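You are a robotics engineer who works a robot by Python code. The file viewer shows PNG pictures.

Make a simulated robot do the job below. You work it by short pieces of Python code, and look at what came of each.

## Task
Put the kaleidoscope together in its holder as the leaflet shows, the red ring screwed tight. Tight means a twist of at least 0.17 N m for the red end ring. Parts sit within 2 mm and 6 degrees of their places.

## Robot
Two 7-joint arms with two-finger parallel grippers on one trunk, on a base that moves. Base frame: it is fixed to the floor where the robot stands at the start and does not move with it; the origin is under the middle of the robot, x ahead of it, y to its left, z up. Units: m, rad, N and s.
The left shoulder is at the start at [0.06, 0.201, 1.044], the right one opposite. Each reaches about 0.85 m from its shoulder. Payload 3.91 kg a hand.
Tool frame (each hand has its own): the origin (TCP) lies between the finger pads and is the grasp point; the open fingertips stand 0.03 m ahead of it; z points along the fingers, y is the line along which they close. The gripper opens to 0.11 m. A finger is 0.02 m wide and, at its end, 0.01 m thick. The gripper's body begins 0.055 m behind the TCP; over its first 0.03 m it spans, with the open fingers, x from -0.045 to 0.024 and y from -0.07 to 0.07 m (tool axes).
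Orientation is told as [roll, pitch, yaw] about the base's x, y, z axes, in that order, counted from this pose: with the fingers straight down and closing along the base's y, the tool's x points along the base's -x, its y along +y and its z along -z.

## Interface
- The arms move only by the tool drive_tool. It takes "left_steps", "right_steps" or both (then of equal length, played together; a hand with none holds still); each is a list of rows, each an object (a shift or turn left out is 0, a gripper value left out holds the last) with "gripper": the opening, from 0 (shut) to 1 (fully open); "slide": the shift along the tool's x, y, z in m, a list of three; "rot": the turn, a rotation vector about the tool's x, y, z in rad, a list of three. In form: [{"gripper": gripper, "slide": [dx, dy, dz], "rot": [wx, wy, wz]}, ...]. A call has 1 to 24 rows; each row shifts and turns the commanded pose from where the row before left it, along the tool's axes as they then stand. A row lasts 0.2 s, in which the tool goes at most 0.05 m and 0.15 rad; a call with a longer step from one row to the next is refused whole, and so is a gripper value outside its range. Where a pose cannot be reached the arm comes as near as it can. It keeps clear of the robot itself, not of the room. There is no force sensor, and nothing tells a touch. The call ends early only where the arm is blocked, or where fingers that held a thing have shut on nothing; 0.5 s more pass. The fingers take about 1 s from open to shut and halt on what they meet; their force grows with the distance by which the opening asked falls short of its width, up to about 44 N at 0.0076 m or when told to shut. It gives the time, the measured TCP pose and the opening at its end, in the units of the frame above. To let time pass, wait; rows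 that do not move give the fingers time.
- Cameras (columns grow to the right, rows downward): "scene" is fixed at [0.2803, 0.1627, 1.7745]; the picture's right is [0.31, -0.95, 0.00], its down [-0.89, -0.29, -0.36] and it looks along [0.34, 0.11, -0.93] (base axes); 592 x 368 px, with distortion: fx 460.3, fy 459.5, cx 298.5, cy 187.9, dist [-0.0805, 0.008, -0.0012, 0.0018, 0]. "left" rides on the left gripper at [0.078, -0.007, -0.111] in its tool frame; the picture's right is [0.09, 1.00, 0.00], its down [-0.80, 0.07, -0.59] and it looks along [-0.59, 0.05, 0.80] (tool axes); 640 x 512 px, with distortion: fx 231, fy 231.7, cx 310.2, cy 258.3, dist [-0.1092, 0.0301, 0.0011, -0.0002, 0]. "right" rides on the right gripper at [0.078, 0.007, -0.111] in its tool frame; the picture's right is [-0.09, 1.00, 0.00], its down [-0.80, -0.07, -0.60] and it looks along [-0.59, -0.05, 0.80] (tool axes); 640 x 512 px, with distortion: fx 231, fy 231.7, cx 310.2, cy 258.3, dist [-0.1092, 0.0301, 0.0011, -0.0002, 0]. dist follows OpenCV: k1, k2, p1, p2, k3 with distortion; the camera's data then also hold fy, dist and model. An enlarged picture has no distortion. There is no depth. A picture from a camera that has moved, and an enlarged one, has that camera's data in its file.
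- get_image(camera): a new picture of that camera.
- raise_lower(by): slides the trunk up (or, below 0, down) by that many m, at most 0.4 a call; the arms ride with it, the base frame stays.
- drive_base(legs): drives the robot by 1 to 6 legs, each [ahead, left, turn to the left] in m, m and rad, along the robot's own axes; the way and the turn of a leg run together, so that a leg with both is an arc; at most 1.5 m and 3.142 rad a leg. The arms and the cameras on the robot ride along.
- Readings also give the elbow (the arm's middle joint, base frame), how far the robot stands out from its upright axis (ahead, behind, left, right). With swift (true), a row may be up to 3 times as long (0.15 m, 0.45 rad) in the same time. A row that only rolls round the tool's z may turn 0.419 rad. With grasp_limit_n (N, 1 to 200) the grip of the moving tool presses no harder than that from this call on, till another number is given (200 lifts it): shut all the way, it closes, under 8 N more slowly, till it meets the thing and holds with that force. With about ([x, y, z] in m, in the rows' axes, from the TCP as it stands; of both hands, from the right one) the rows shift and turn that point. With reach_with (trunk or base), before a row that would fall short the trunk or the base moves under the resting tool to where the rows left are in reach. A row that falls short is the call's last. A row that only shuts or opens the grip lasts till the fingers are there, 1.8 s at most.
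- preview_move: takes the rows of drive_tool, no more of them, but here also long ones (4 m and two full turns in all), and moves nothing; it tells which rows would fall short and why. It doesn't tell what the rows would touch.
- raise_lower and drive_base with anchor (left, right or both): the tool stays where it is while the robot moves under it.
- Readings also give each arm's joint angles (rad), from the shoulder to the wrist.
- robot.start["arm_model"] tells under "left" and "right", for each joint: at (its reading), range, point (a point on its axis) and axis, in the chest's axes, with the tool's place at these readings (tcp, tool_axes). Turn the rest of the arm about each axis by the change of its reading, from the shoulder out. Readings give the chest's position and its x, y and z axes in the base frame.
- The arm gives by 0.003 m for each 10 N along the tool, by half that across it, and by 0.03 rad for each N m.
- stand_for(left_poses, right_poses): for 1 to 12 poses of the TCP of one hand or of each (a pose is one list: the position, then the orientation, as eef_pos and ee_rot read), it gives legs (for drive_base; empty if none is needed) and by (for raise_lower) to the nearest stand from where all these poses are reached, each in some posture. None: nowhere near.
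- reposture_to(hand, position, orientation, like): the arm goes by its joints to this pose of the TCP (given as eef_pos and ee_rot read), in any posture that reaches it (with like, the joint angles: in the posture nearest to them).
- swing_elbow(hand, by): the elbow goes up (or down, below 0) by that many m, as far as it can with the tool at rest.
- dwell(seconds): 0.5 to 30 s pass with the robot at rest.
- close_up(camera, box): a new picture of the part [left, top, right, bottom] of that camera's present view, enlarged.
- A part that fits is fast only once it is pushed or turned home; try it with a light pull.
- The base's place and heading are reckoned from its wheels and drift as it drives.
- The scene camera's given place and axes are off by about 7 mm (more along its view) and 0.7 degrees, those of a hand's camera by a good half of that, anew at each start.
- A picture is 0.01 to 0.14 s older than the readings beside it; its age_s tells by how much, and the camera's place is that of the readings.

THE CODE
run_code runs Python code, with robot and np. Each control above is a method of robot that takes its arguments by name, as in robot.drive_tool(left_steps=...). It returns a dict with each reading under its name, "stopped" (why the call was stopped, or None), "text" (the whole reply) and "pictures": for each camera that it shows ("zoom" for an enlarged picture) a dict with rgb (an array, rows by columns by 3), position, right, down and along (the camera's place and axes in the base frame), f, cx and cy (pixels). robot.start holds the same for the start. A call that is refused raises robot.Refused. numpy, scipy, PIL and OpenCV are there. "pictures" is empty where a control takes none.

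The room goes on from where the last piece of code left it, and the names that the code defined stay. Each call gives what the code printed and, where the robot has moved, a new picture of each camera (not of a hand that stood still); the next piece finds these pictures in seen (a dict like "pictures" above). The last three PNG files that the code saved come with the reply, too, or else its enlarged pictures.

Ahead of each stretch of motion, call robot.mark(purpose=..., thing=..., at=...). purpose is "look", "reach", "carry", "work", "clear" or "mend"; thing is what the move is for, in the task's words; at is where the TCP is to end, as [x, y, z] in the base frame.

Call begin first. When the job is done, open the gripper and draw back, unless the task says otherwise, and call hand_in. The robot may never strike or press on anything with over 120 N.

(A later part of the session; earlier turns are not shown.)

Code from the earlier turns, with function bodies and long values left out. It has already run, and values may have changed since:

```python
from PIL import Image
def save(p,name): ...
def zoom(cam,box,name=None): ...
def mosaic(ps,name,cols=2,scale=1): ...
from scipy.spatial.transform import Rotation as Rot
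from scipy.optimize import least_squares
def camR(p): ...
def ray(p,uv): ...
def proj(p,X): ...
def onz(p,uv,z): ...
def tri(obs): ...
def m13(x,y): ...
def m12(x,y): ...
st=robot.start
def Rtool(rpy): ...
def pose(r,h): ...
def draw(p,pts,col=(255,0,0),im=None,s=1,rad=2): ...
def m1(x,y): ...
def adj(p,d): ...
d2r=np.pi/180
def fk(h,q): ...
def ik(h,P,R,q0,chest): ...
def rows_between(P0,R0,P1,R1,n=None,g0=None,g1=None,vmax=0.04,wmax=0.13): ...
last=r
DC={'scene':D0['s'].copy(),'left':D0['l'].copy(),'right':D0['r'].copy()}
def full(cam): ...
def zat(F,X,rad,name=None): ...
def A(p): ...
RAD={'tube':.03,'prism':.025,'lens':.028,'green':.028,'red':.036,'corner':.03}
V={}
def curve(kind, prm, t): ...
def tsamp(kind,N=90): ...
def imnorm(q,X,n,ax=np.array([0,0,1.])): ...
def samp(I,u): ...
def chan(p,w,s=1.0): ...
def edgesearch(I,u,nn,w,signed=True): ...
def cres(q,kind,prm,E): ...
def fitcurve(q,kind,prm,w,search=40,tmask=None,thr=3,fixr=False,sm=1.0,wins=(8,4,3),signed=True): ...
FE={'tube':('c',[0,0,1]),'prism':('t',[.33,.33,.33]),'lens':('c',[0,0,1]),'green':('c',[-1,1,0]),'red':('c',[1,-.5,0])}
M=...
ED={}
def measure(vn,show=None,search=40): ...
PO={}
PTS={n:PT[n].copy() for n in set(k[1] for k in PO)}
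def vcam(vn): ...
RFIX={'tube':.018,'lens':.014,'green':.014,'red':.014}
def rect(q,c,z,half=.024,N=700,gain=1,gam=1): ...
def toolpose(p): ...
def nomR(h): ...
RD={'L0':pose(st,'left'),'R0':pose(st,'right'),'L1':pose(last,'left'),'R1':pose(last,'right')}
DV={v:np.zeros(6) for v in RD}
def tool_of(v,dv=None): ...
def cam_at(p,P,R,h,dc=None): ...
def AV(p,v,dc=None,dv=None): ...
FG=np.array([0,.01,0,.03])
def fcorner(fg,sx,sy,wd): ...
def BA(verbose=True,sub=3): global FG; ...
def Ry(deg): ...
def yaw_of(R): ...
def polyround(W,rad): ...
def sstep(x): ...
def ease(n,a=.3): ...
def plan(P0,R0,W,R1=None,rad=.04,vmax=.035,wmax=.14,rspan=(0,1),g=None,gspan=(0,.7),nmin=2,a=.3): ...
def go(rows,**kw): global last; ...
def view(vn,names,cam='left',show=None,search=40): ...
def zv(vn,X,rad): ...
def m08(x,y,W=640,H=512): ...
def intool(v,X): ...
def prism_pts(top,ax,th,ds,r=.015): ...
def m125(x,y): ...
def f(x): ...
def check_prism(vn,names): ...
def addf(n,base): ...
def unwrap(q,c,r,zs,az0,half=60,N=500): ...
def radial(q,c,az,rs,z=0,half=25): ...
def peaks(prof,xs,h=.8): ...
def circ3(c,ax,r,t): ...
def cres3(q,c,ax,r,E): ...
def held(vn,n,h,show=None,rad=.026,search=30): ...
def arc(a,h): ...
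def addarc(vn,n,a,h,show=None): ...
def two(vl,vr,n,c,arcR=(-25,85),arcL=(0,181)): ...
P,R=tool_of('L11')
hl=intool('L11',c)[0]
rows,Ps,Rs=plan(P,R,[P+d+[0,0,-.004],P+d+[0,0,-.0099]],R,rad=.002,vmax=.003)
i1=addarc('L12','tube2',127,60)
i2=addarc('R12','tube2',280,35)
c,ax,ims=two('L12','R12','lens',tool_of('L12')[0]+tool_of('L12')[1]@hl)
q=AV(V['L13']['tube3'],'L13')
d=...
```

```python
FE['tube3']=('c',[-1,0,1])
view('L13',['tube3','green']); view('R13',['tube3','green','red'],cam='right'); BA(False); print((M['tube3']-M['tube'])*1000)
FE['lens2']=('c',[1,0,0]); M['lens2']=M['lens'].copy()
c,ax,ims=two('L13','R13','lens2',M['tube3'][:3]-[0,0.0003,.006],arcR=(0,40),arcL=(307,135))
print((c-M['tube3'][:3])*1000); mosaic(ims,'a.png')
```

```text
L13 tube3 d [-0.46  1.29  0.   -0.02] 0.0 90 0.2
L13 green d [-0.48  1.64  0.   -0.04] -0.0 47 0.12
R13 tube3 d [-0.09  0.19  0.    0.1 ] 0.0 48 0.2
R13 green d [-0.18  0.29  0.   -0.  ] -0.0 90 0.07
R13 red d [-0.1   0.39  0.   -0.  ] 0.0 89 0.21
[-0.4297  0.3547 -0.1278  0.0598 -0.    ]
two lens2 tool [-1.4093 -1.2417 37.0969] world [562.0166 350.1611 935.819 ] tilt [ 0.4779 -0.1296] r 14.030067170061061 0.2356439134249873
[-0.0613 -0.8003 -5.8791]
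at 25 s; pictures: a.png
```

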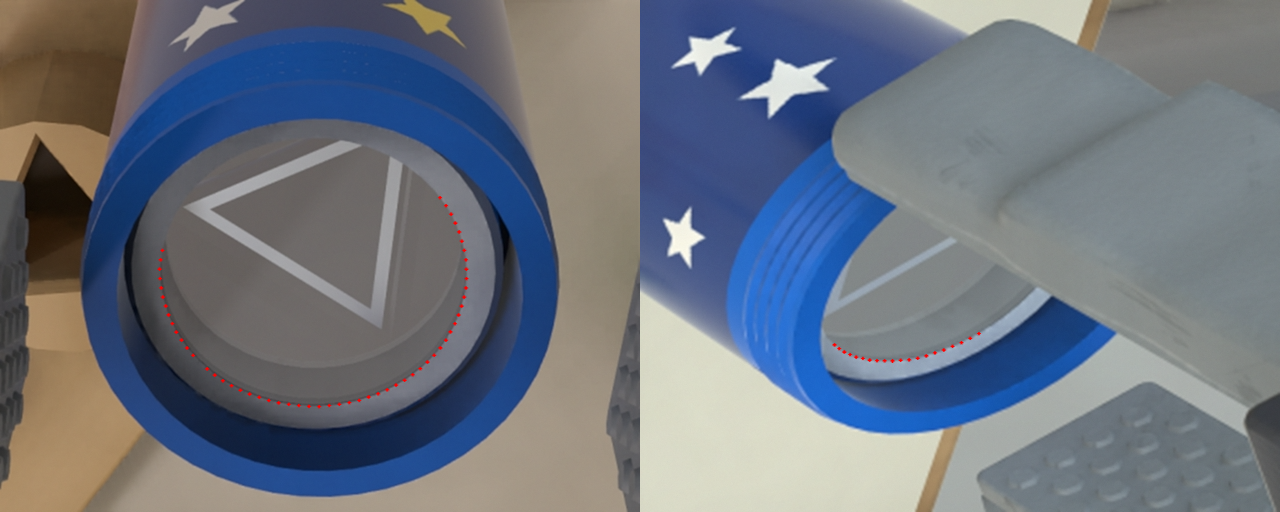

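```python
P,R=tool_of('L13'); Rg=Ry(-53)
Pg=M['green'][:3]+[0,0,.03-.008]
Ph=Pg+[0,0,.022]
rows,Ps,Rs=plan(P,R,[P+[0,0,.022],np.r_[Pg[:2],P[2]+.018],Ph],Rg,rad=[.018,.045],vmax=.035)
robot.mark(purpose='reach',thing='green bead cell',at=[float(x) for x in Pg])
go(rows)
view('L14',['green'],show='a.png'); BA(False)
print(intool('L14',M['green'][:3])*1000, yaw_of(tool_of('L14')[1]),DV['L14']*1000)
```

```text
t 27.9 pos [0.6798, 0.3412, 0.8383] rot [ -0.06  -0.17 -52.94] w 0.0516 q [0.278, 0.817, 0.019, 1.377, -0.45, 0.901, -0.913] chest [0.1368, 0.0012, 1.0442] stopped None
L14 green d [-0.84  0.06  0.   -0.02] -0.0 90 0.14
[[ 0.75    0.071  42.6718]] [ -0.062   -0.2044 -52.9543] [ 0.6901  0.0477  0.1641 -0.5019 -0.2759 -0.2278]
at 28 s; pictures: scene, left, a.png
```

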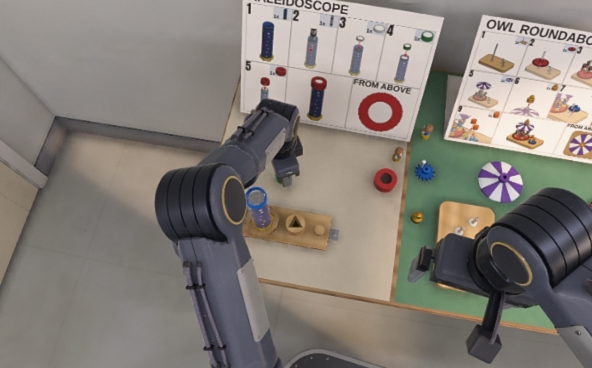

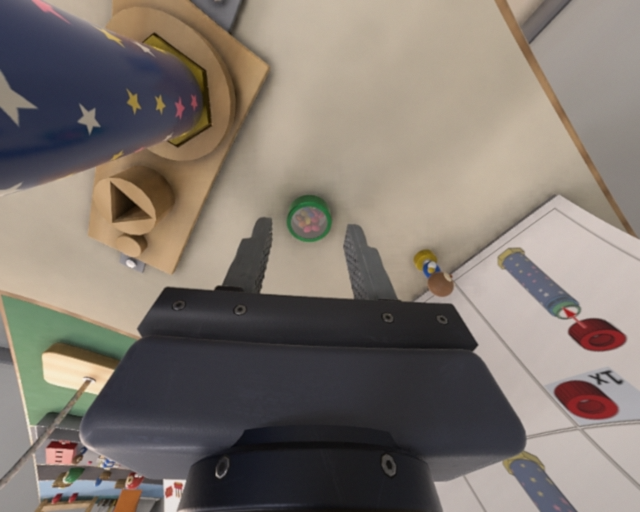

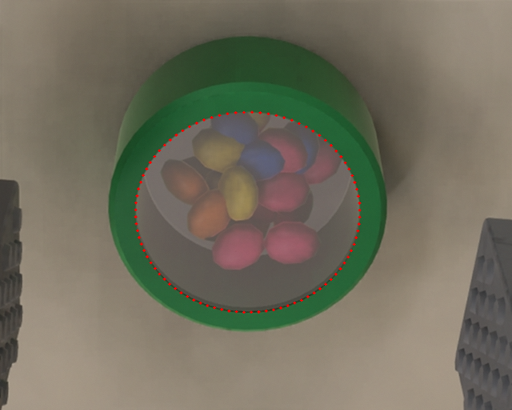

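```python
P,R=tool_of('L14'); Rg=Ry(-52.9); hg=np.array([-.0002,0,.0222]); Pg=M['green'][:3]-Rg@hg
rows,Ps,Rs=plan(P,R,[Pg],Rg,vmax=.008,g=(.47,.39),gspan=(0,1))
r=go(rows+[{'gripper':0.0}],grasp_limit_n=10)
assert 0.031<r['left_gripper_width']<0.036 and not r['stopped']
T=M['tube3'][:3]; P1=T+[0,0,.016+.008]-Rg@hg
rows,Ps,Rs=plan(Pg,Rg,[np.r_[Pg[:2],P1[2]+.016],P1+[0,0,.016],P1],Rg,rad=[.045,.018],vmax=.035)
robot.mark(purpose='carry',thing='green bead cell',at=[float(P1[0]),float(P1[1]),0.974])
go(rows)
view('L15',[]); view('R15',['red'],cam='right'); BA(False)
i1=addarc('L15','tube3',127,65); i2=addarc('R15','tube3',280,60); BA(False)
c,ax,ims=two('L15','R15','green',tool_of('L15')[0]+tool_of('L15')[1]@hg)
print('off',(c-M['tube3'][:3])*1000, DV['L15']*1000)
mosaic([i1,i2]+ims,'a.png',scale=.8)
```

```text
t 29.9 pos [0.6796, 0.3423, 0.8192] rot [  0.06   0.23 -52.88] w 0.0336 q [0.283, 0.855, 0.007, 1.374, -0.461, 0.866, -0.904] chest [0.1368, 0.0012, 1.0442] stopped None
t 32.7 pos [0.5618, 0.3491, 0.9891] rot [  0.06   0.23 -52.88] w 0.0336 q [0.258, 0.278, 0.031, 1.731, -0.401, 1.086, -0.969] chest [0.1364, 0.0011, 1.0442] stopped None
R15 red d [-0.02  0.38  0.   -0.  ] -0.0 90 0.2
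L15 tube3 [-0.23 -1.01] 31 0.32
R15 tube3 [-0.01 -0.11] 30 0.17
two green tool [-0.3073 -0.0924 23.3639] world [562.1429 350.0086 966.0971] tilt [ 0.151 -0.069] r 14.004002847457624 0.2274408840567989
off [ 0.2082 -0.8689 24.3971] [ 0.2851  1.1302  0.362  -0.398   0.6885 -0.0529]
at 33 s; pictures: scene, left, a.png
```

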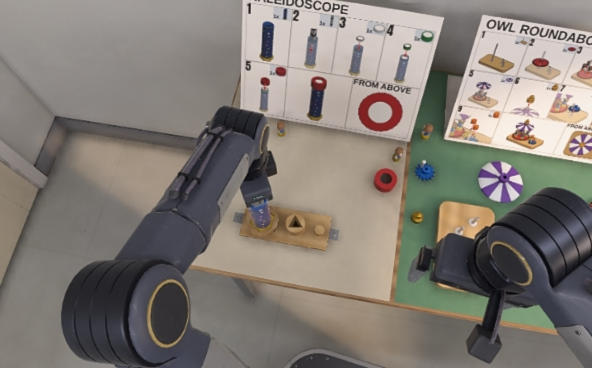

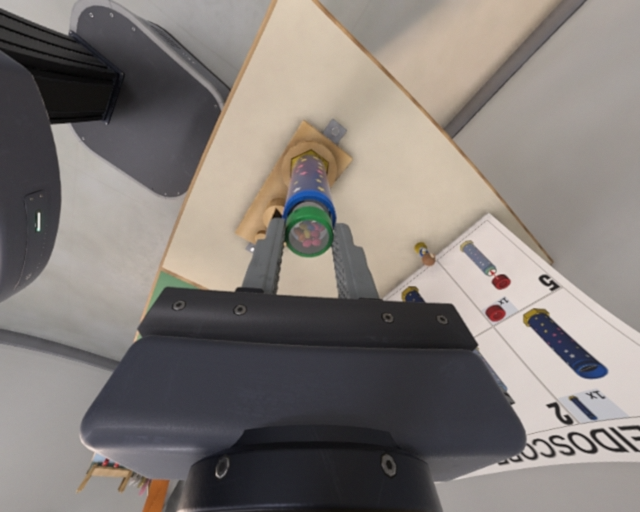

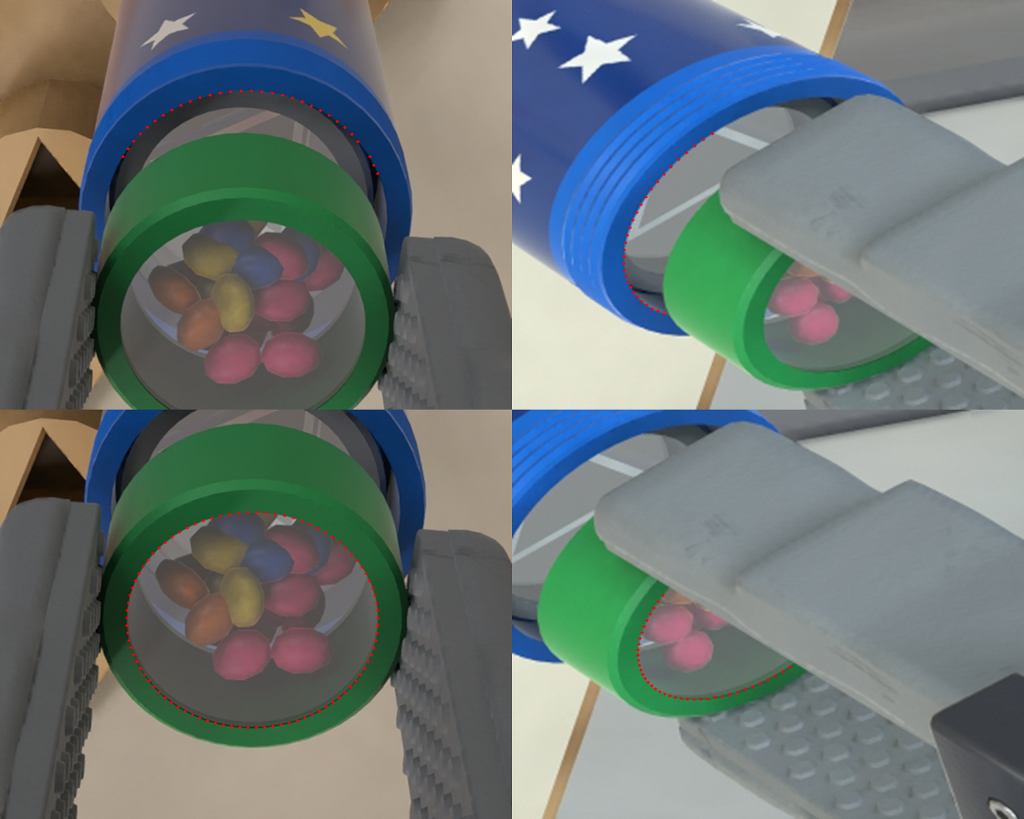

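```python
P,R=tool_of('L15'); hg=intool('L15',c)[0]
d=np.array([-.0002,.0007,0])
rows,Ps,Rs=plan(P,R,[P+d+[0,0,-.004],P+d+[0,0,-.0142]],R,rad=.002,vmax=.004)
go(rows)
view('L16',[]); view('R16',['red'],cam='right'); BA(False)
i1=addarc('L16','tube3',127,55); i2=addarc('R16','tube3',280,45); BA(False)
c,ax,ims=two('L16','R16','green',tool_of('L16')[0]+tool_of('L16')[1]@hg)
print('off',(c-M['tube3'][:3])*1000, DV['L16']*1000)
mosaic([V['L16']['tube3'],V['R16']['tube3']],'a.png',scale=1.1)
```

```text
t 33.9 pos [0.5623, 0.3511, 0.9759] rot [ -0.06   0.34 -52.88] w 0.0336 q [0.267, 0.297, 0.024, 1.751, -0.408, 1.045, -0.967] chest [0.1363, 0.0012, 1.0442] stopped None
R16 red d [-0.17  0.27  0.   -0.01] 0.0 89 0.21
L16 tube3 [ 0.79 -0.57] 27 0.18
R16 tube3 [0.07 0.1 ] 20 0.16
two green tool [-0.0625 -0.1224 22.8921] world [561.521  351.2995 952.6922] tilt [ 0.0544 -0.2242] r 13.96704424065754 0.5281252069781187
off [-0.4593  0.4753 10.9153] [-0.6289  0.232  -0.3158 -0.1967 -0.4771  0.1671]
at 34 s; pictures: scene, left, a.png
```

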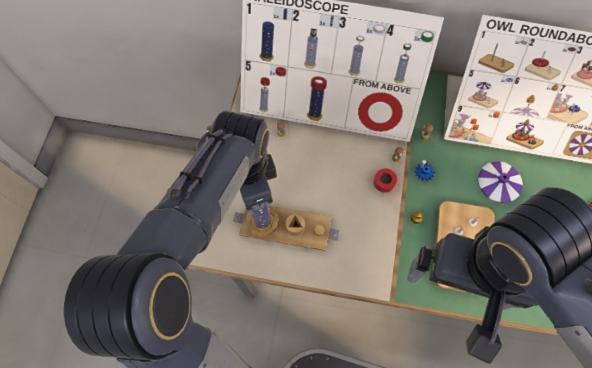

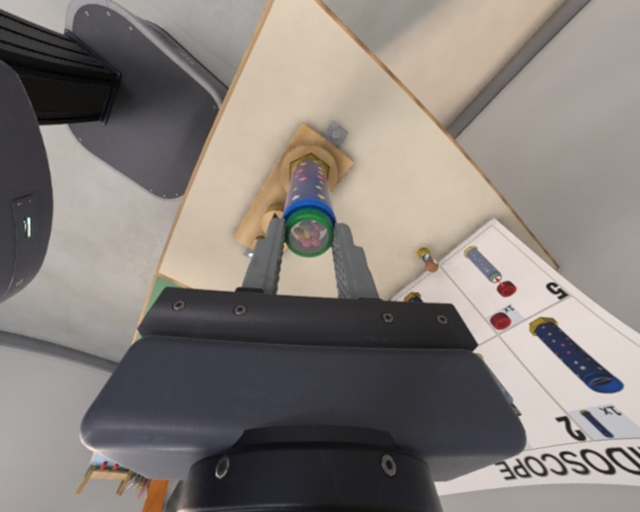

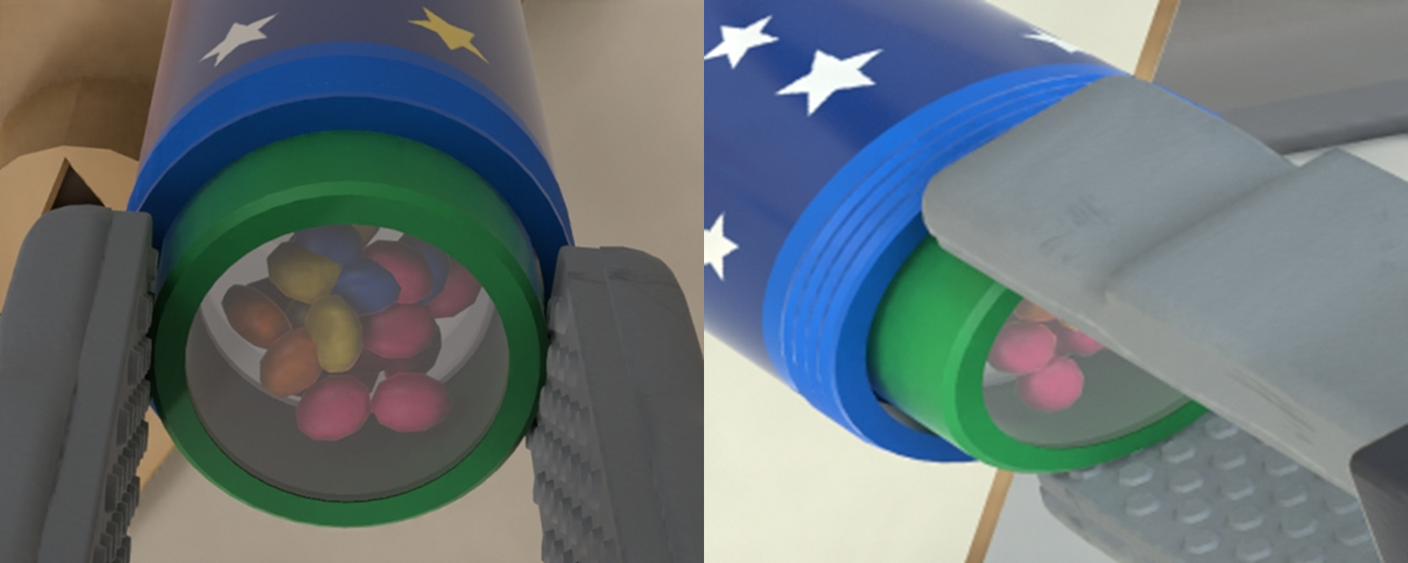

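```python
robot.mark(purpose='clear',thing='green bead cell',at=[float(x) for x in last['left_eef_pos']])
go([{'slide':[0,0,.0007]},{'gripper':0.6}])
addf('tube4','tube3'); addf('green2','green'); M['green2'][:3]=M['tube3'][:3]+[0,0,.01]
view('L17',['green2']); view('R17',['red'],cam='right'); BA(False)
i1=addarc('L17','tube4',127,65); i2=addarc('R17','tube4',280,45); i3=addarc('R17','green2',-25,85); BA(False)
print((M['green2']-M['tube4'])*1000,(M['tube4']-M['tube'])*1000)
mosaic([i1,i2],'a.png')
qS=AV(st['pictures']['scene'],'S')
print('fig',onz(qS,np.array([[991,394]])/2.5,.78),'gear',onz(qS,np.array([[1062,432]])/2.5,.785),'leaflet',onz(qS,np.array([[602,281],[1025,353]])/2.5,.78),M['red'])
P,R=tool_of('L17'); Rg=Ry(0); hr=np.array([-.0002,0,.012]); Pg=M['red'][:3]-Rg@hr; Ph=Pg+[0,0,.032]
rows,Ps,Rs=plan(P,R,[P+[0,0,.03],np.r_[Pg[:2],P[2]-.02],Ph],Rg,rad=[.018,.06],vmax=.04,rspan=(.08,.9),g=(.6,.62))
print(Ps); print(robot.preview_move(left_steps=rows)['text'])
ch=np.array(last['chest position']); q,e=ik('left',Pg,Rg,np.array(last['left_joint angles']),ch); print(q,fk('left',q)[2]+ch)
```

```text
t 35.0 pos [0.5616, 0.3511, 0.9749] rot [ -0.06   0.34 -52.88] w 0.0658 q [0.269, 0.3, 0.023, 1.749, -0.407, 1.044, -0.969] chest [0.1363, 0.0011, 1.0442] stopped None
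L17 green2 d [-0.41 -0.29  0.    0.06] -0.0 90 0.16
R17 red d [-0.16  0.27  0.   -0.01] -0.0 90 0.23
L17 tube4 [-0.01 -0.47] 30 0.36
R17 tube4 [0.11 0.1 ] 22 0.15
R17 green2 [-0.05  0.3 ] 42 0.3
[-0.3502  0.5328 10.0149 -4.0133  0.    ] [-0.4723  0.1533  0.3308  0.0392 -0.    ]
fig [[0.809  0.0999 0.78  ]] gear [[0.7875 0.0277 0.785 ]] leaflet [[0.8179 0.498  0.78  ]
 [0.8619 0.0781 0.78  ]] [0.738  0.1124 0.8037 0.0139 0.    ]
[[0.5618 0.3516 0.9748]
 [0.5618 0.3516 0.9826]
 [0.5641 0.3486 0.999 ]
 [0.5792 0.328  0.9999]
 [0.6002 0.2994 0.9939]
 [0.6233 0.2681 0.9873]
 [0.6463 0.2368 0.9808]
 [0.6693 0.2055 0.9743]
 [0.6923 0.1742 0.9677]
 [0.715  0.1433 0.959 ]
 [0.7325 0.1196 0.9339]
 [0.7377 0.1125 0.8994]
 [0.7378 0.1124 0.8728]
 [0.7378 0.1124 0.8556]
 [0.7378 0.1124 0.8477]]
every row is in reach
[-0.2333  1.1412 -0.1866  1.1209 -0.2159  0.9523  0.2817] [[0.1951 0.1466 0.8934]
 [0.1949 0.2017 1.0447]
 [0.2845 0.1961 1.0918]
 [0.4936 0.1831 1.2017]
 [0.5717 0.1605 1.1438]
 [0.7378 0.1124 1.0207]
 [0.7378 0.1124 0.9507]]
at 35 s; pictures: scene, left, a.png
```

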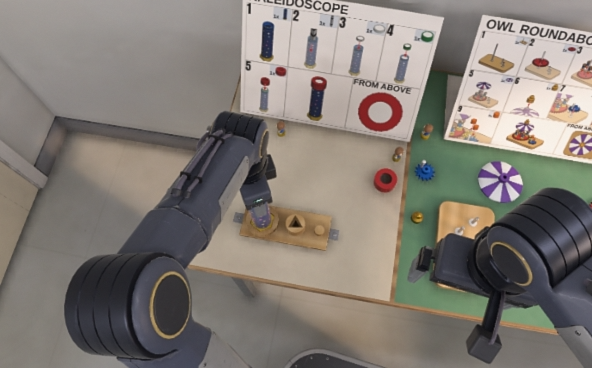

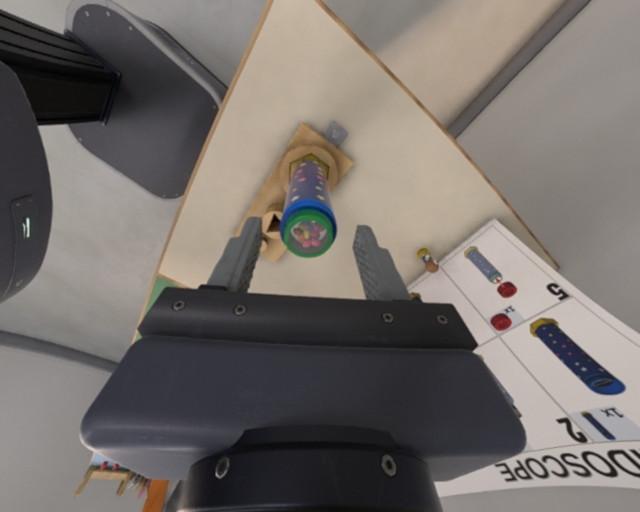

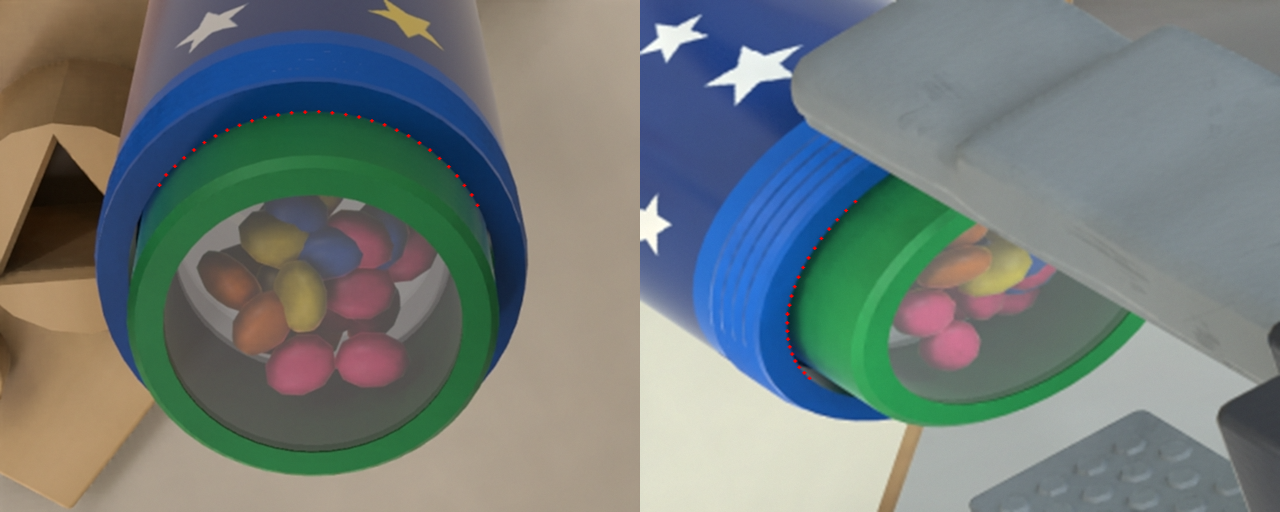

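```python
robot.mark(purpose='reach',thing='red end ring',at=[float(x) for x in Pg])
go(rows)
view('L18',['red'],show='a.png'); BA(False)
print(intool('L18',M['red'][:3])*1000, yaw_of(tool_of('L18')[1]),DV['L18']*1000)
```

```text
t 38.2 pos [0.739, 0.111, 0.8474] rot [ 0.17  0.   -0.23] w 0.0686 q [-0.204, 1.068, -0.082, 1.138, -0.328, 1.019, 0.344] chest [0.1371, 0.0002, 1.044] stopped None
L18 red d [ 0.45 -0.72  0.   -0.04] 0.0 83 0.21
[[ 0.3439  0.5662 44.1035]] [ 0.1778 -0.023  -0.2704] [-0.6014  0.6088  0.3341  0.1017 -0.4011 -0.719 ]
at 38 s; pictures: scene, left, a.png
```

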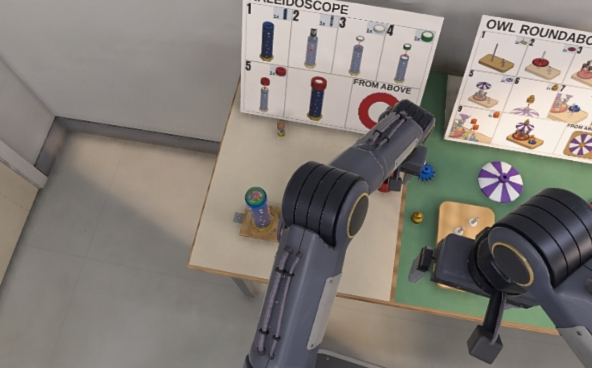

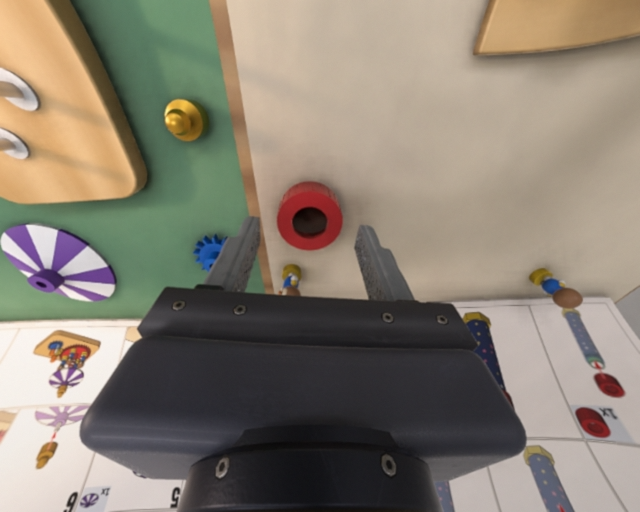

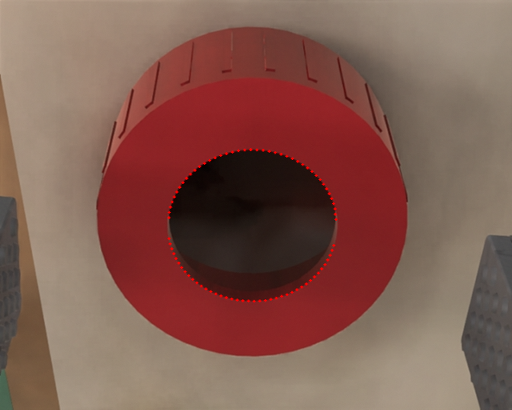

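```python
P,R=tool_of('L18'); Rg=Ry(0); Pg=M['red'][:3]-Rg@hr
rows,Ps,Rs=plan(P,R,[Pg],Rg,vmax=.011,g=(.62,.55),gspan=(0,1))
r=go(rows+[{'gripper':0.0}],grasp_limit_n=10)
assert 0.047<r['left_gripper_width']<0.053 and not r['stopped']
T=M['tube4'][:3]; R1_=Ry(160); P1=T+[0,0,.010+.008+.024]-R1_@hr
rows,Ps,Rs=plan(Pg,Rg,[np.r_[Pg[:2],P1[2]-.02],P1+[0,0,.02],P1],R1_,rad=[.08,.02],vmax=.035,wmax=.148,rspan=(.02,.99),a=.18)
print(len(rows)); print(Ps); print(robot.preview_move(left_steps=rows)['text'])
```

```text
t 40.7 pos [0.7364, 0.1139, 0.8167] rot [-0.23 -0.23  0.34] w 0.0506 q [-0.183, 1.121, -0.087, 1.141, -0.328, 0.951, 0.353] chest [0.137, 0.0003, 1.0441] stopped None
23
[[0.7379 0.1123 0.8156]
 [0.7379 0.1123 0.8202]
 [0.7379 0.1123 0.8303]
 [0.7379 0.1123 0.8459]
 [0.7379 0.1123 0.867 ]
 [0.7379 0.1123 0.8898]
 [0.7373 0.1131 0.9126]
 [0.7343 0.1172 0.9348]
 [0.728  0.1258 0.9548]
 [0.7182 0.139  0.9705]
 [0.7061 0.1553 0.9807]
 [0.693  0.1731 0.9862]
 [0.6796 0.1913 0.9894]
 [0.6662 0.2095 0.9924]
 [0.6528 0.2277 0.9955]
 [0.6394 0.2459 0.9985]
 [0.626  0.2641 1.0016]
 [0.6125 0.2823 1.0046]
 [0.5991 0.3005 1.0077]
 [0.5857 0.3187 1.0107]
 [0.5733 0.3355 1.0135]
 [0.5647 0.3473 1.0098]
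 [0.5623 0.3505 1.0007]
 [0.5621 0.3507 0.9961]]
every row is in reach
at 41 s; pictures: scene, left
```

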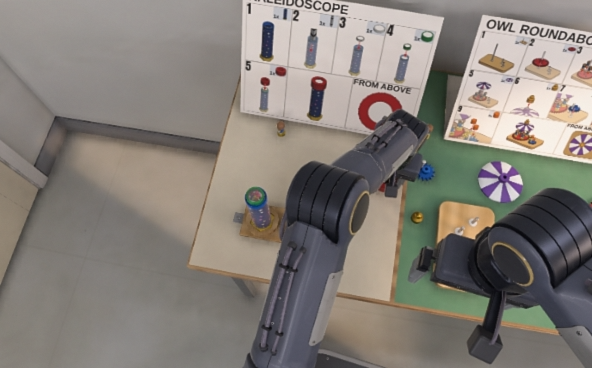

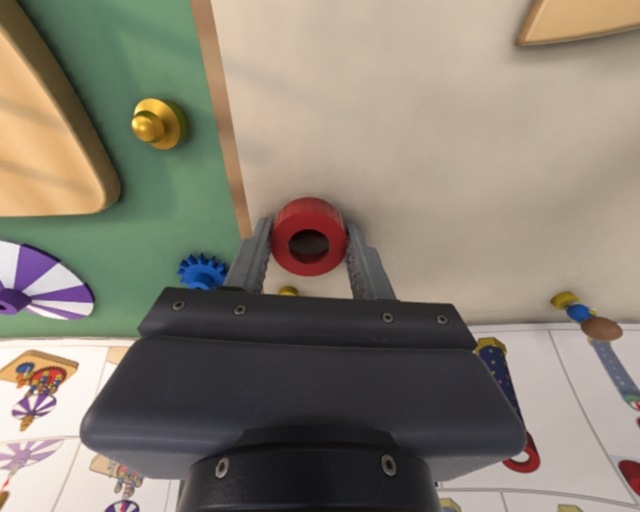

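```python
addarc('S','green2',0,181)
robot.mark(purpose='carry',thing='red end ring',at=[float(P1[0]),float(P1[1]),0.974])
go(rows)
```

```text
S green2 [-0.05  0.06] 90 0.16
t 45.7 pos [0.5613, 0.3508, 0.9953] rot [ -0.23   0.   160.26] w 0.0506 q [-0.435, 0.358, -0.843, 1.73, -0.077, 1.04, 2.477] chest [0.1366, 0.0015, 1.0435] stopped None
at 46 s; pictures: scene, left, 223_zoom.png
```

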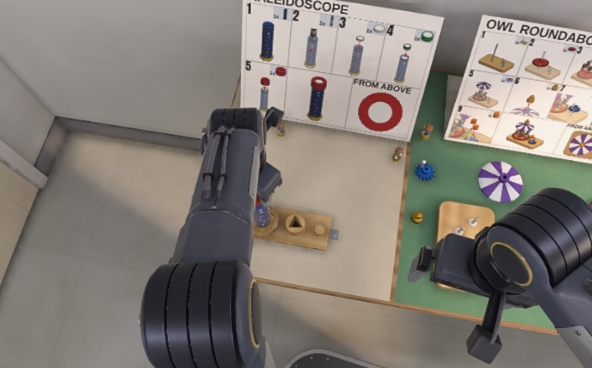

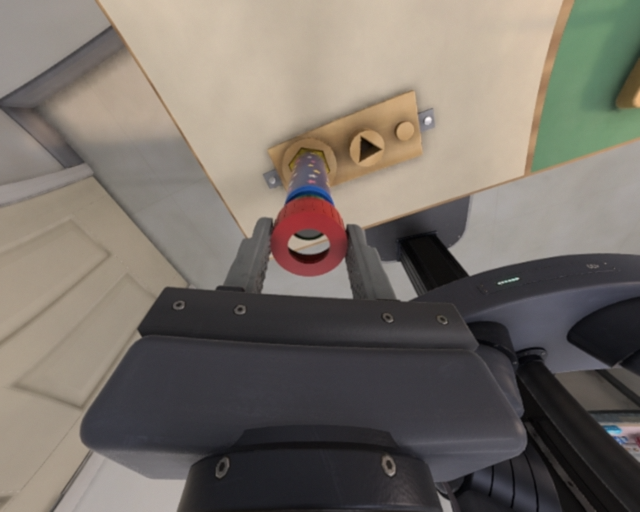

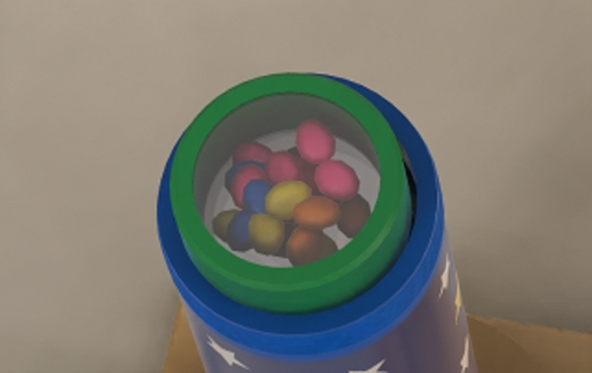

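```python
view('L19',[]); view('R19',[],cam='right')
DV['R19'][:]=np.r_[tool_of('R17')[0]-RD['R19'][0],Rot.from_matrix(tool_of('R17')[1]@RD['R19'][1].T).as_rotvec()]
T=M['tube4'][:3]; P,R=tool_of('L19'); c=P+R@hr
tt=np.arange(36)/36
pts=np.r_[curve('c',M['tube4'],tt)[0],circ3(c,-R[:,2],.0255,tt)[0]]
ZL=zv('L19',[T,c],.028); ZR=zv('R19',[T,c],.028)
Z1=zv('L19',PTS['scrR'],.03); Z2=zv('L19',PTS['scrL'],.03)
mosaic([draw(AV(ZL,'L19'),pts,col=(255,255,0),rad=1.2),draw(AV(ZR,'R19'),pts,col=(255,255,0),rad=1.2),draw(AV(Z1,'L19'),[PTS['scrR']]),draw(AV(Z2,'L19'),[PTS['scrL']])],'a.png',scale=1.2)
```

```text
at 46 s; pictures: a.png
```

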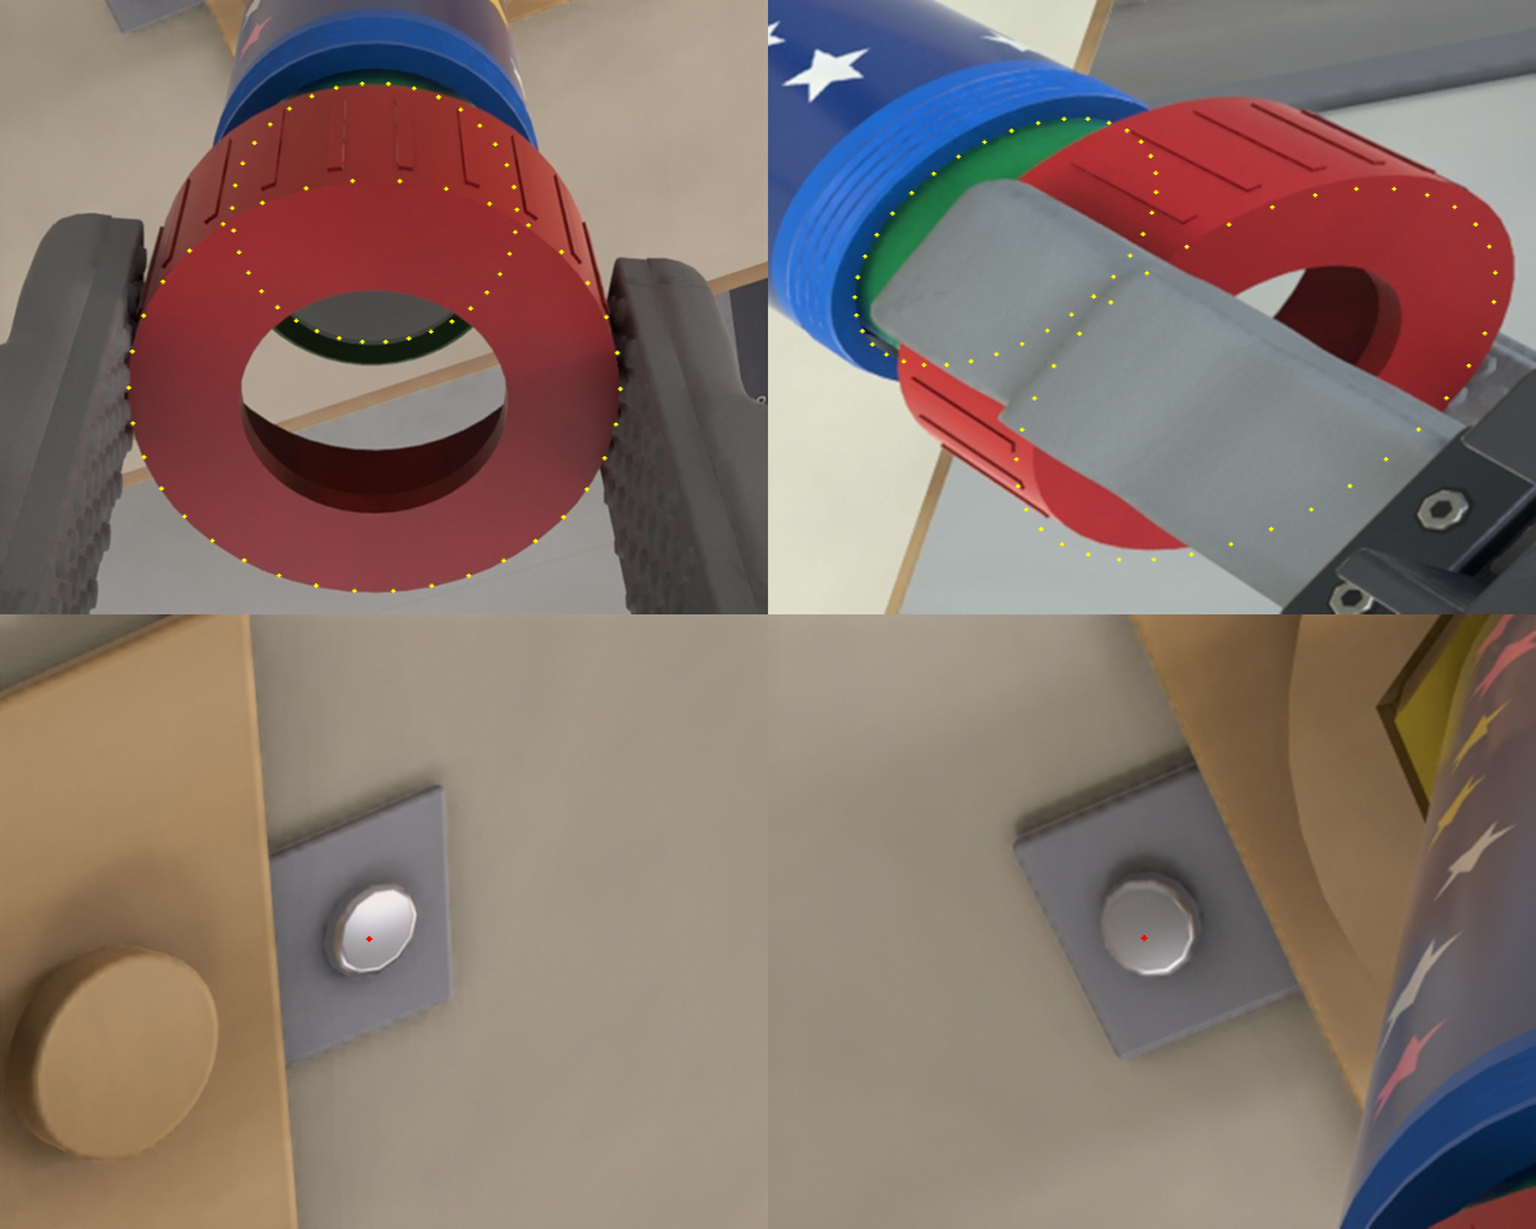

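```python
PO['L19','scrR']=(Z1,np.array(m12(376,929))); PO['L19','scrL']=(Z2,np.array(m12(1148,926)))
FE['sock']=('t',[.5,.4,.1]); M['sock']=np.r_[M['prism'][:2],.8155,.0195,M['prism'][4]]; RAD['sock']=.028
FE['tubeo']=('c',[0,0,1]); M['tubeo']=M['tube4'].copy(); M['tubeo'][3]=.021
def addfe(vn,n,tm=None,search=20,fixr=False,signed=True,wins=(8,4,3),rad=.03,thr=3):
    z=zv(vn,M[n][:3],rad); V[vn][n]=z; q=AV(z,vn)
    prm,E,rms=fitcurve(q,FE[n][0],M[n],FE[n][1],search=search,tmask=tm,fixr=fixr,signed=signed,wins=wins,thr=thr); ED[vn,n]=E; print(vn,n,((prm-M[n])[:4]*1000).round(2),len(E),round(rms,2))
    return draw(q,onz(q,E,prm[2]),rad=1.5,col=(255,255,0))
BA(False)
ims=[addfe(v,'sock') for v in('S','L19','R19')]
ims.append(addfe('R19','tube4',arc(240,75),fixr=True))
ims.append(addfe('L19','green2',arc(160,40),fixr=True))
FE['ringo']=('c',[-1,1,0]); M['ringo']=np.r_[c+[0,0,0.0],.0255,0]
ims.append(addfe('L19','ringo',arc(160,75),fixr=True,rad=.034))
BA(False)
ims.append(addfe('R19','ringo',lambda t:arc(100,35)(t)|arc(325,15)(t),fixr=True,rad=.034))
BA(False)
mosaic(ims,'a.png',cols=4,scale=.65)
print((M['ringo']-M['tube4'])*1000,(M['green2']-M['tube4'])*1000,intool('L19',M['ringo'][:3])*1000,yaw_of(tool_of('L19')[1]),DV['L19']*1000,M['sock'],DC['left']*1000,FG*1000)
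```

```text
S sock [ 0.33 -0.04  0.   -0.48] 66 0.34
L19 sock [ 0.42 -0.43  0.   -0.85] 66 0.03
R19 sock [0.62 7.9  0.   6.25] 37 0.21
R19 tube4 [-0.78  0.04  0.    0.  ] 38 0.13
L19 green2 [ 1.19 -0.02  0.    0.  ] 15 0.27
L19 ringo [-0.74  0.77  0.    0.  ] 38 0.16
numpy/_core/fromnumeric.py:3860: RuntimeWarning: Mean of empty slice.
  return _methods._mean(a, axis=axis, dtype=dtype,
numpy/_core/_methods.py:144: RuntimeWarning: invalid value encountered in scalar divide
  ret = ret.dtype.type(ret / rcount)
R19 ringo [-0.92 -1.71  0.    0.  ] 0 nan
[ 77.8852 -20.3312 166.2049 -17.4134   0.    ] [-0.3595  0.5369 10.019  -4.02    0.    ] [[  81.9246   -7.5954 -112.1377]] [ -0.2458  -0.0458 160.3712] [-0.6032  0.4964  0.2423  0.5431  0.6547  2.006 ] [0.5716 0.2759 0.8162 0.0187 0.2963] [ 5.8545 -0.771  -4.0368 -0.13    6.7097  2.7946] [-0.1637  9.6873  0.8361 30.0586]
at 46 s; pictures: a.png
```

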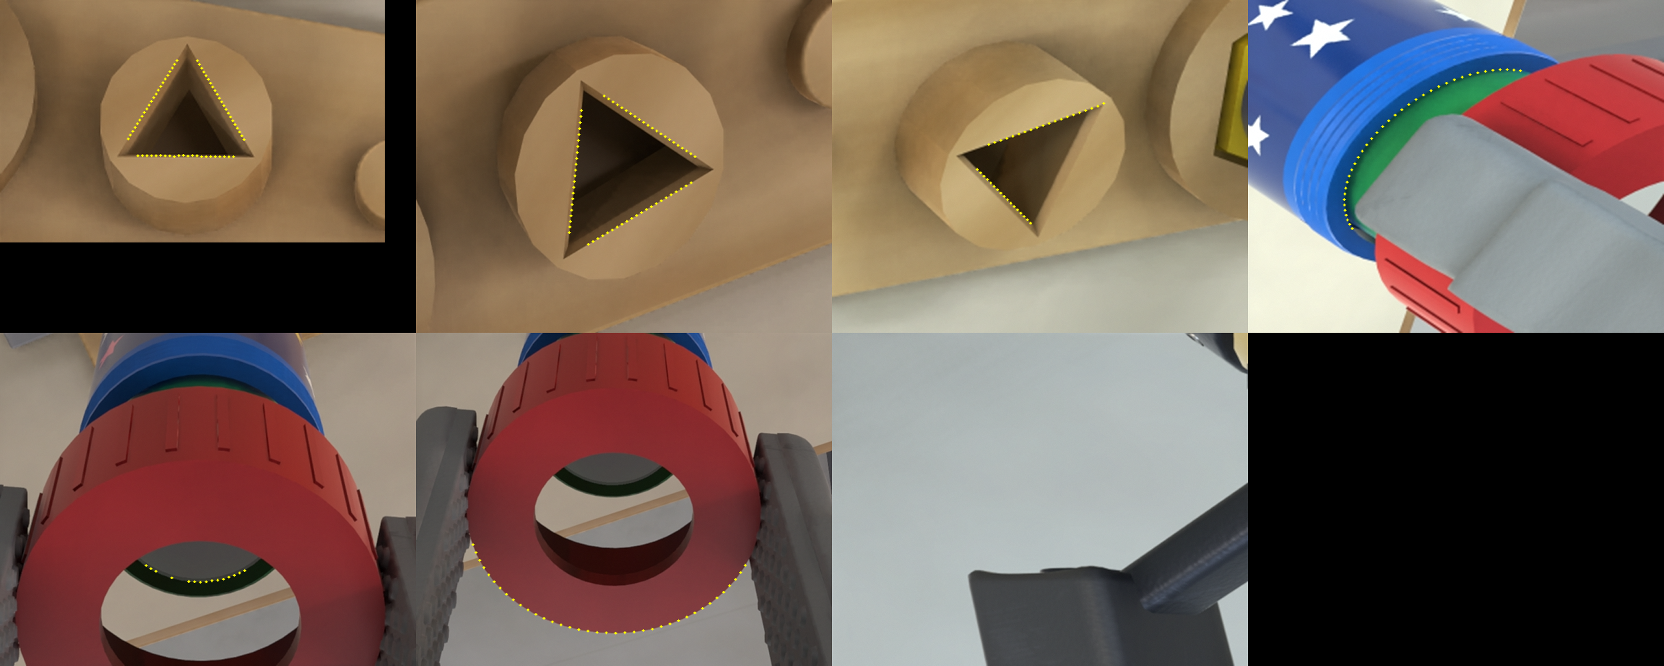

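```python
RFIX['ringo']=.0255; M['ringo']=np.r_[c,.0255,0]; ED.pop(('R19','ringo'))
ims=[addfe('R19','sock',lambda t:t>1/3,fixr=True,search=10)]
BA(False)
ims.append(addfe('R19','ringo',lambda t:arc(100,35)(t)|arc(335,12)(t),fixr=True,rad=.034))
BA(False)
mosaic(ims,'a.png',cols=2,scale=.8)
print((M['ringo']-M['tube4'])*1000,(M['green2']-M['tube4'])*1000,intool('L19',M['ringo'][:3])*1000,yaw_of(tool_of('L19')[1]),DV['L19']*1000)
FE['ringi']=FE['red']; M['ringi']=M['ringo'].copy(); M['ringi'][3]=.014
q=AV(V['L19']['ringo'],'L19')
rr=np.arange(.0,.03,.00005); print('through hole far',peaks(radial(q,M['ringo'],160*d2r,rr,half=3),rr))
print(q['position']-M['ringo'][:3])
# thread pitch and collar
q=AV(V['R19']['tube4'],'R19'); d=q['position']-M['tube4'][:3]; az=np.arctan2(d[1],d[0])
rr=np.arange(.016,.024,.00005); print('rim',peaks(radial(q,M['tube4'],az,rr,half=10),rr))
zs=np.arange(-.002,.018,.00004); Image.fromarray(unwrap(q,M['tube4'],.0212,zs,az,N=900)).save('b.png')
```

```text
R19 sock [0.02 0.06 0.   0.  ] 44 0.09
R19 ringo [-0.18 -0.2   0.    0.  ] 22 0.31
[-2.4882  0.862  41.8855  7.5355  0.    ] [-0.3542  0.536  10.0059 -4.0221 -0.    ] [[-0.7887 -0.0617 12.1282]] [ -0.2523  -0.0416 160.3654] [-0.6203  0.4338  0.1862  0.6248  0.5483  1.9049]
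through hole far [(np.float64(0.65), np.float64(0.9)), (np.float64(5.1), np.float64(1.6)), (np.float64(5.45), np.float64(31.4)), (np.float64(5.85), np.float64(2.4)), (np.float64(11.5), np.float64(2.8)), (np.float64(14.05), np.float64(14.6)), (np.float64(25.55), np.float64(16.5))]
[ 0.0822 -0.0217  0.1271]
rim [(np.float64(18.0), np.float64(7.3)), (np.float64(21.05), np.float64(9.3)), (np.float64(22.1), np.float64(2.1)), (np.float64(23.55), np.float64(4.7))]
at 46 s; pictures: a.png, b.png
```

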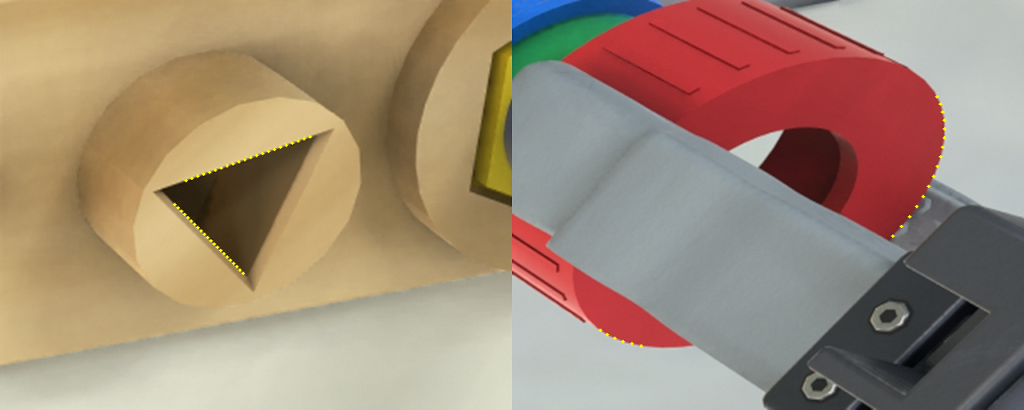

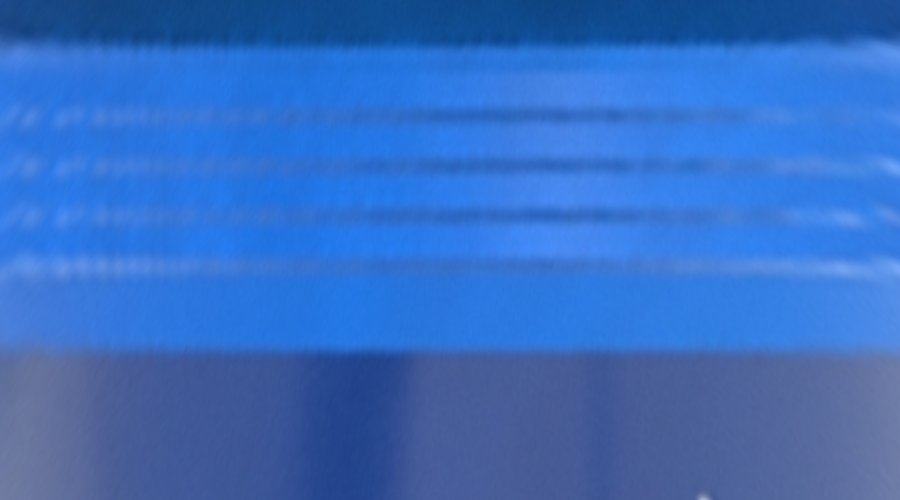

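```python
P,R=tool_of('L19'); hr=intool('L19',M['ringo'][:3])[0]; T=M['tube4'][:3].copy()
R1_=Ry(160.3)
Pa=T+[0,0,.032]-R1_@hr; Pb=T+[0,0,.020]-R1_@hr
rows,Ps,Rs=plan(P,R,[Pa,Pb],R1_,rad=.003,vmax=.005,rspan=(0,.45))
go(rows); zcmd=.020
def ringcheck(k,show=True,hint=None,wins=(8,4,3)):
    vl,vr='L%d'%k,'R%d'%k; n='ringo%d'%k
    view(vl,[]); view(vr,[],cam='right')
    DV[vr][:]=np.r_[tool_of('R19')[0]-RD[vr][0],Rot.from_matrix(tool_of('R19')[1]@RD[vr][1].T).as_rotvec()]
    P,R=tool_of(vl); yw=yaw_of(R)[2]
    FE[n]=FE['ringo']; M[n]=np.r_[P+R@hr if hint is None else hint,.0255,0]
    ims=[addfe(vr,'sock',lambda t:t>1/3,fixr=True,search=10), addfe(vl,n,arc(yw,70),fixr=True,rad=.034)]
    vis=lambda t:(arc(60,88)(t))&~arc(yw+90,0)(t)
    ims.append(addfe(vr,n,vis,fixr=True,rad=.04))
    return vl,vr,n,ims
vl,vr,n,ims=ringcheck(20); ims.append(addfe(vl,'sock',search=20,fixr=True)); BA(False)
def rep(): print('ring-tube',((M[n]-M['tube4'])[:3]*1000).round(2),'in tool',(intool(vl,M[n][:3])[0]*1000).round(2),'rpy',yaw_of(tool_of(vl)[1]).round(2),'zcmd',zcmd*1000)
rep(); mosaic(ims,'a.png',scale=1)
```

```text
t 47.1 pos [0.5635, 0.3484, 0.973] rot [  0.06   0.17 160.31] w 0.0508 q [-0.393, 0.401, -0.824, 1.752, -0.037, 0.977, 2.449] chest [0.1366, 0.0014, 1.0436] stopped None
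R20 sock [ 0.01 -0.03  0.    0.  ] 44 0.13
L20 ringo20 [0.03 0.02 0.   0.  ] 35 0.18
R20 ringo20 [0.83 1.53 0.   0.  ] 24 0.4
L20 sock [-0.06 -0.74  0.    0.  ] 66 0.36
ring-tube [ 0.95 -1.32 20.04] in tool [-0.6  -0.11 11.88] rpy [  0.07   0.11 160.29] zcmd 20.0
at 47 s; pictures: scene, left, a.png
```

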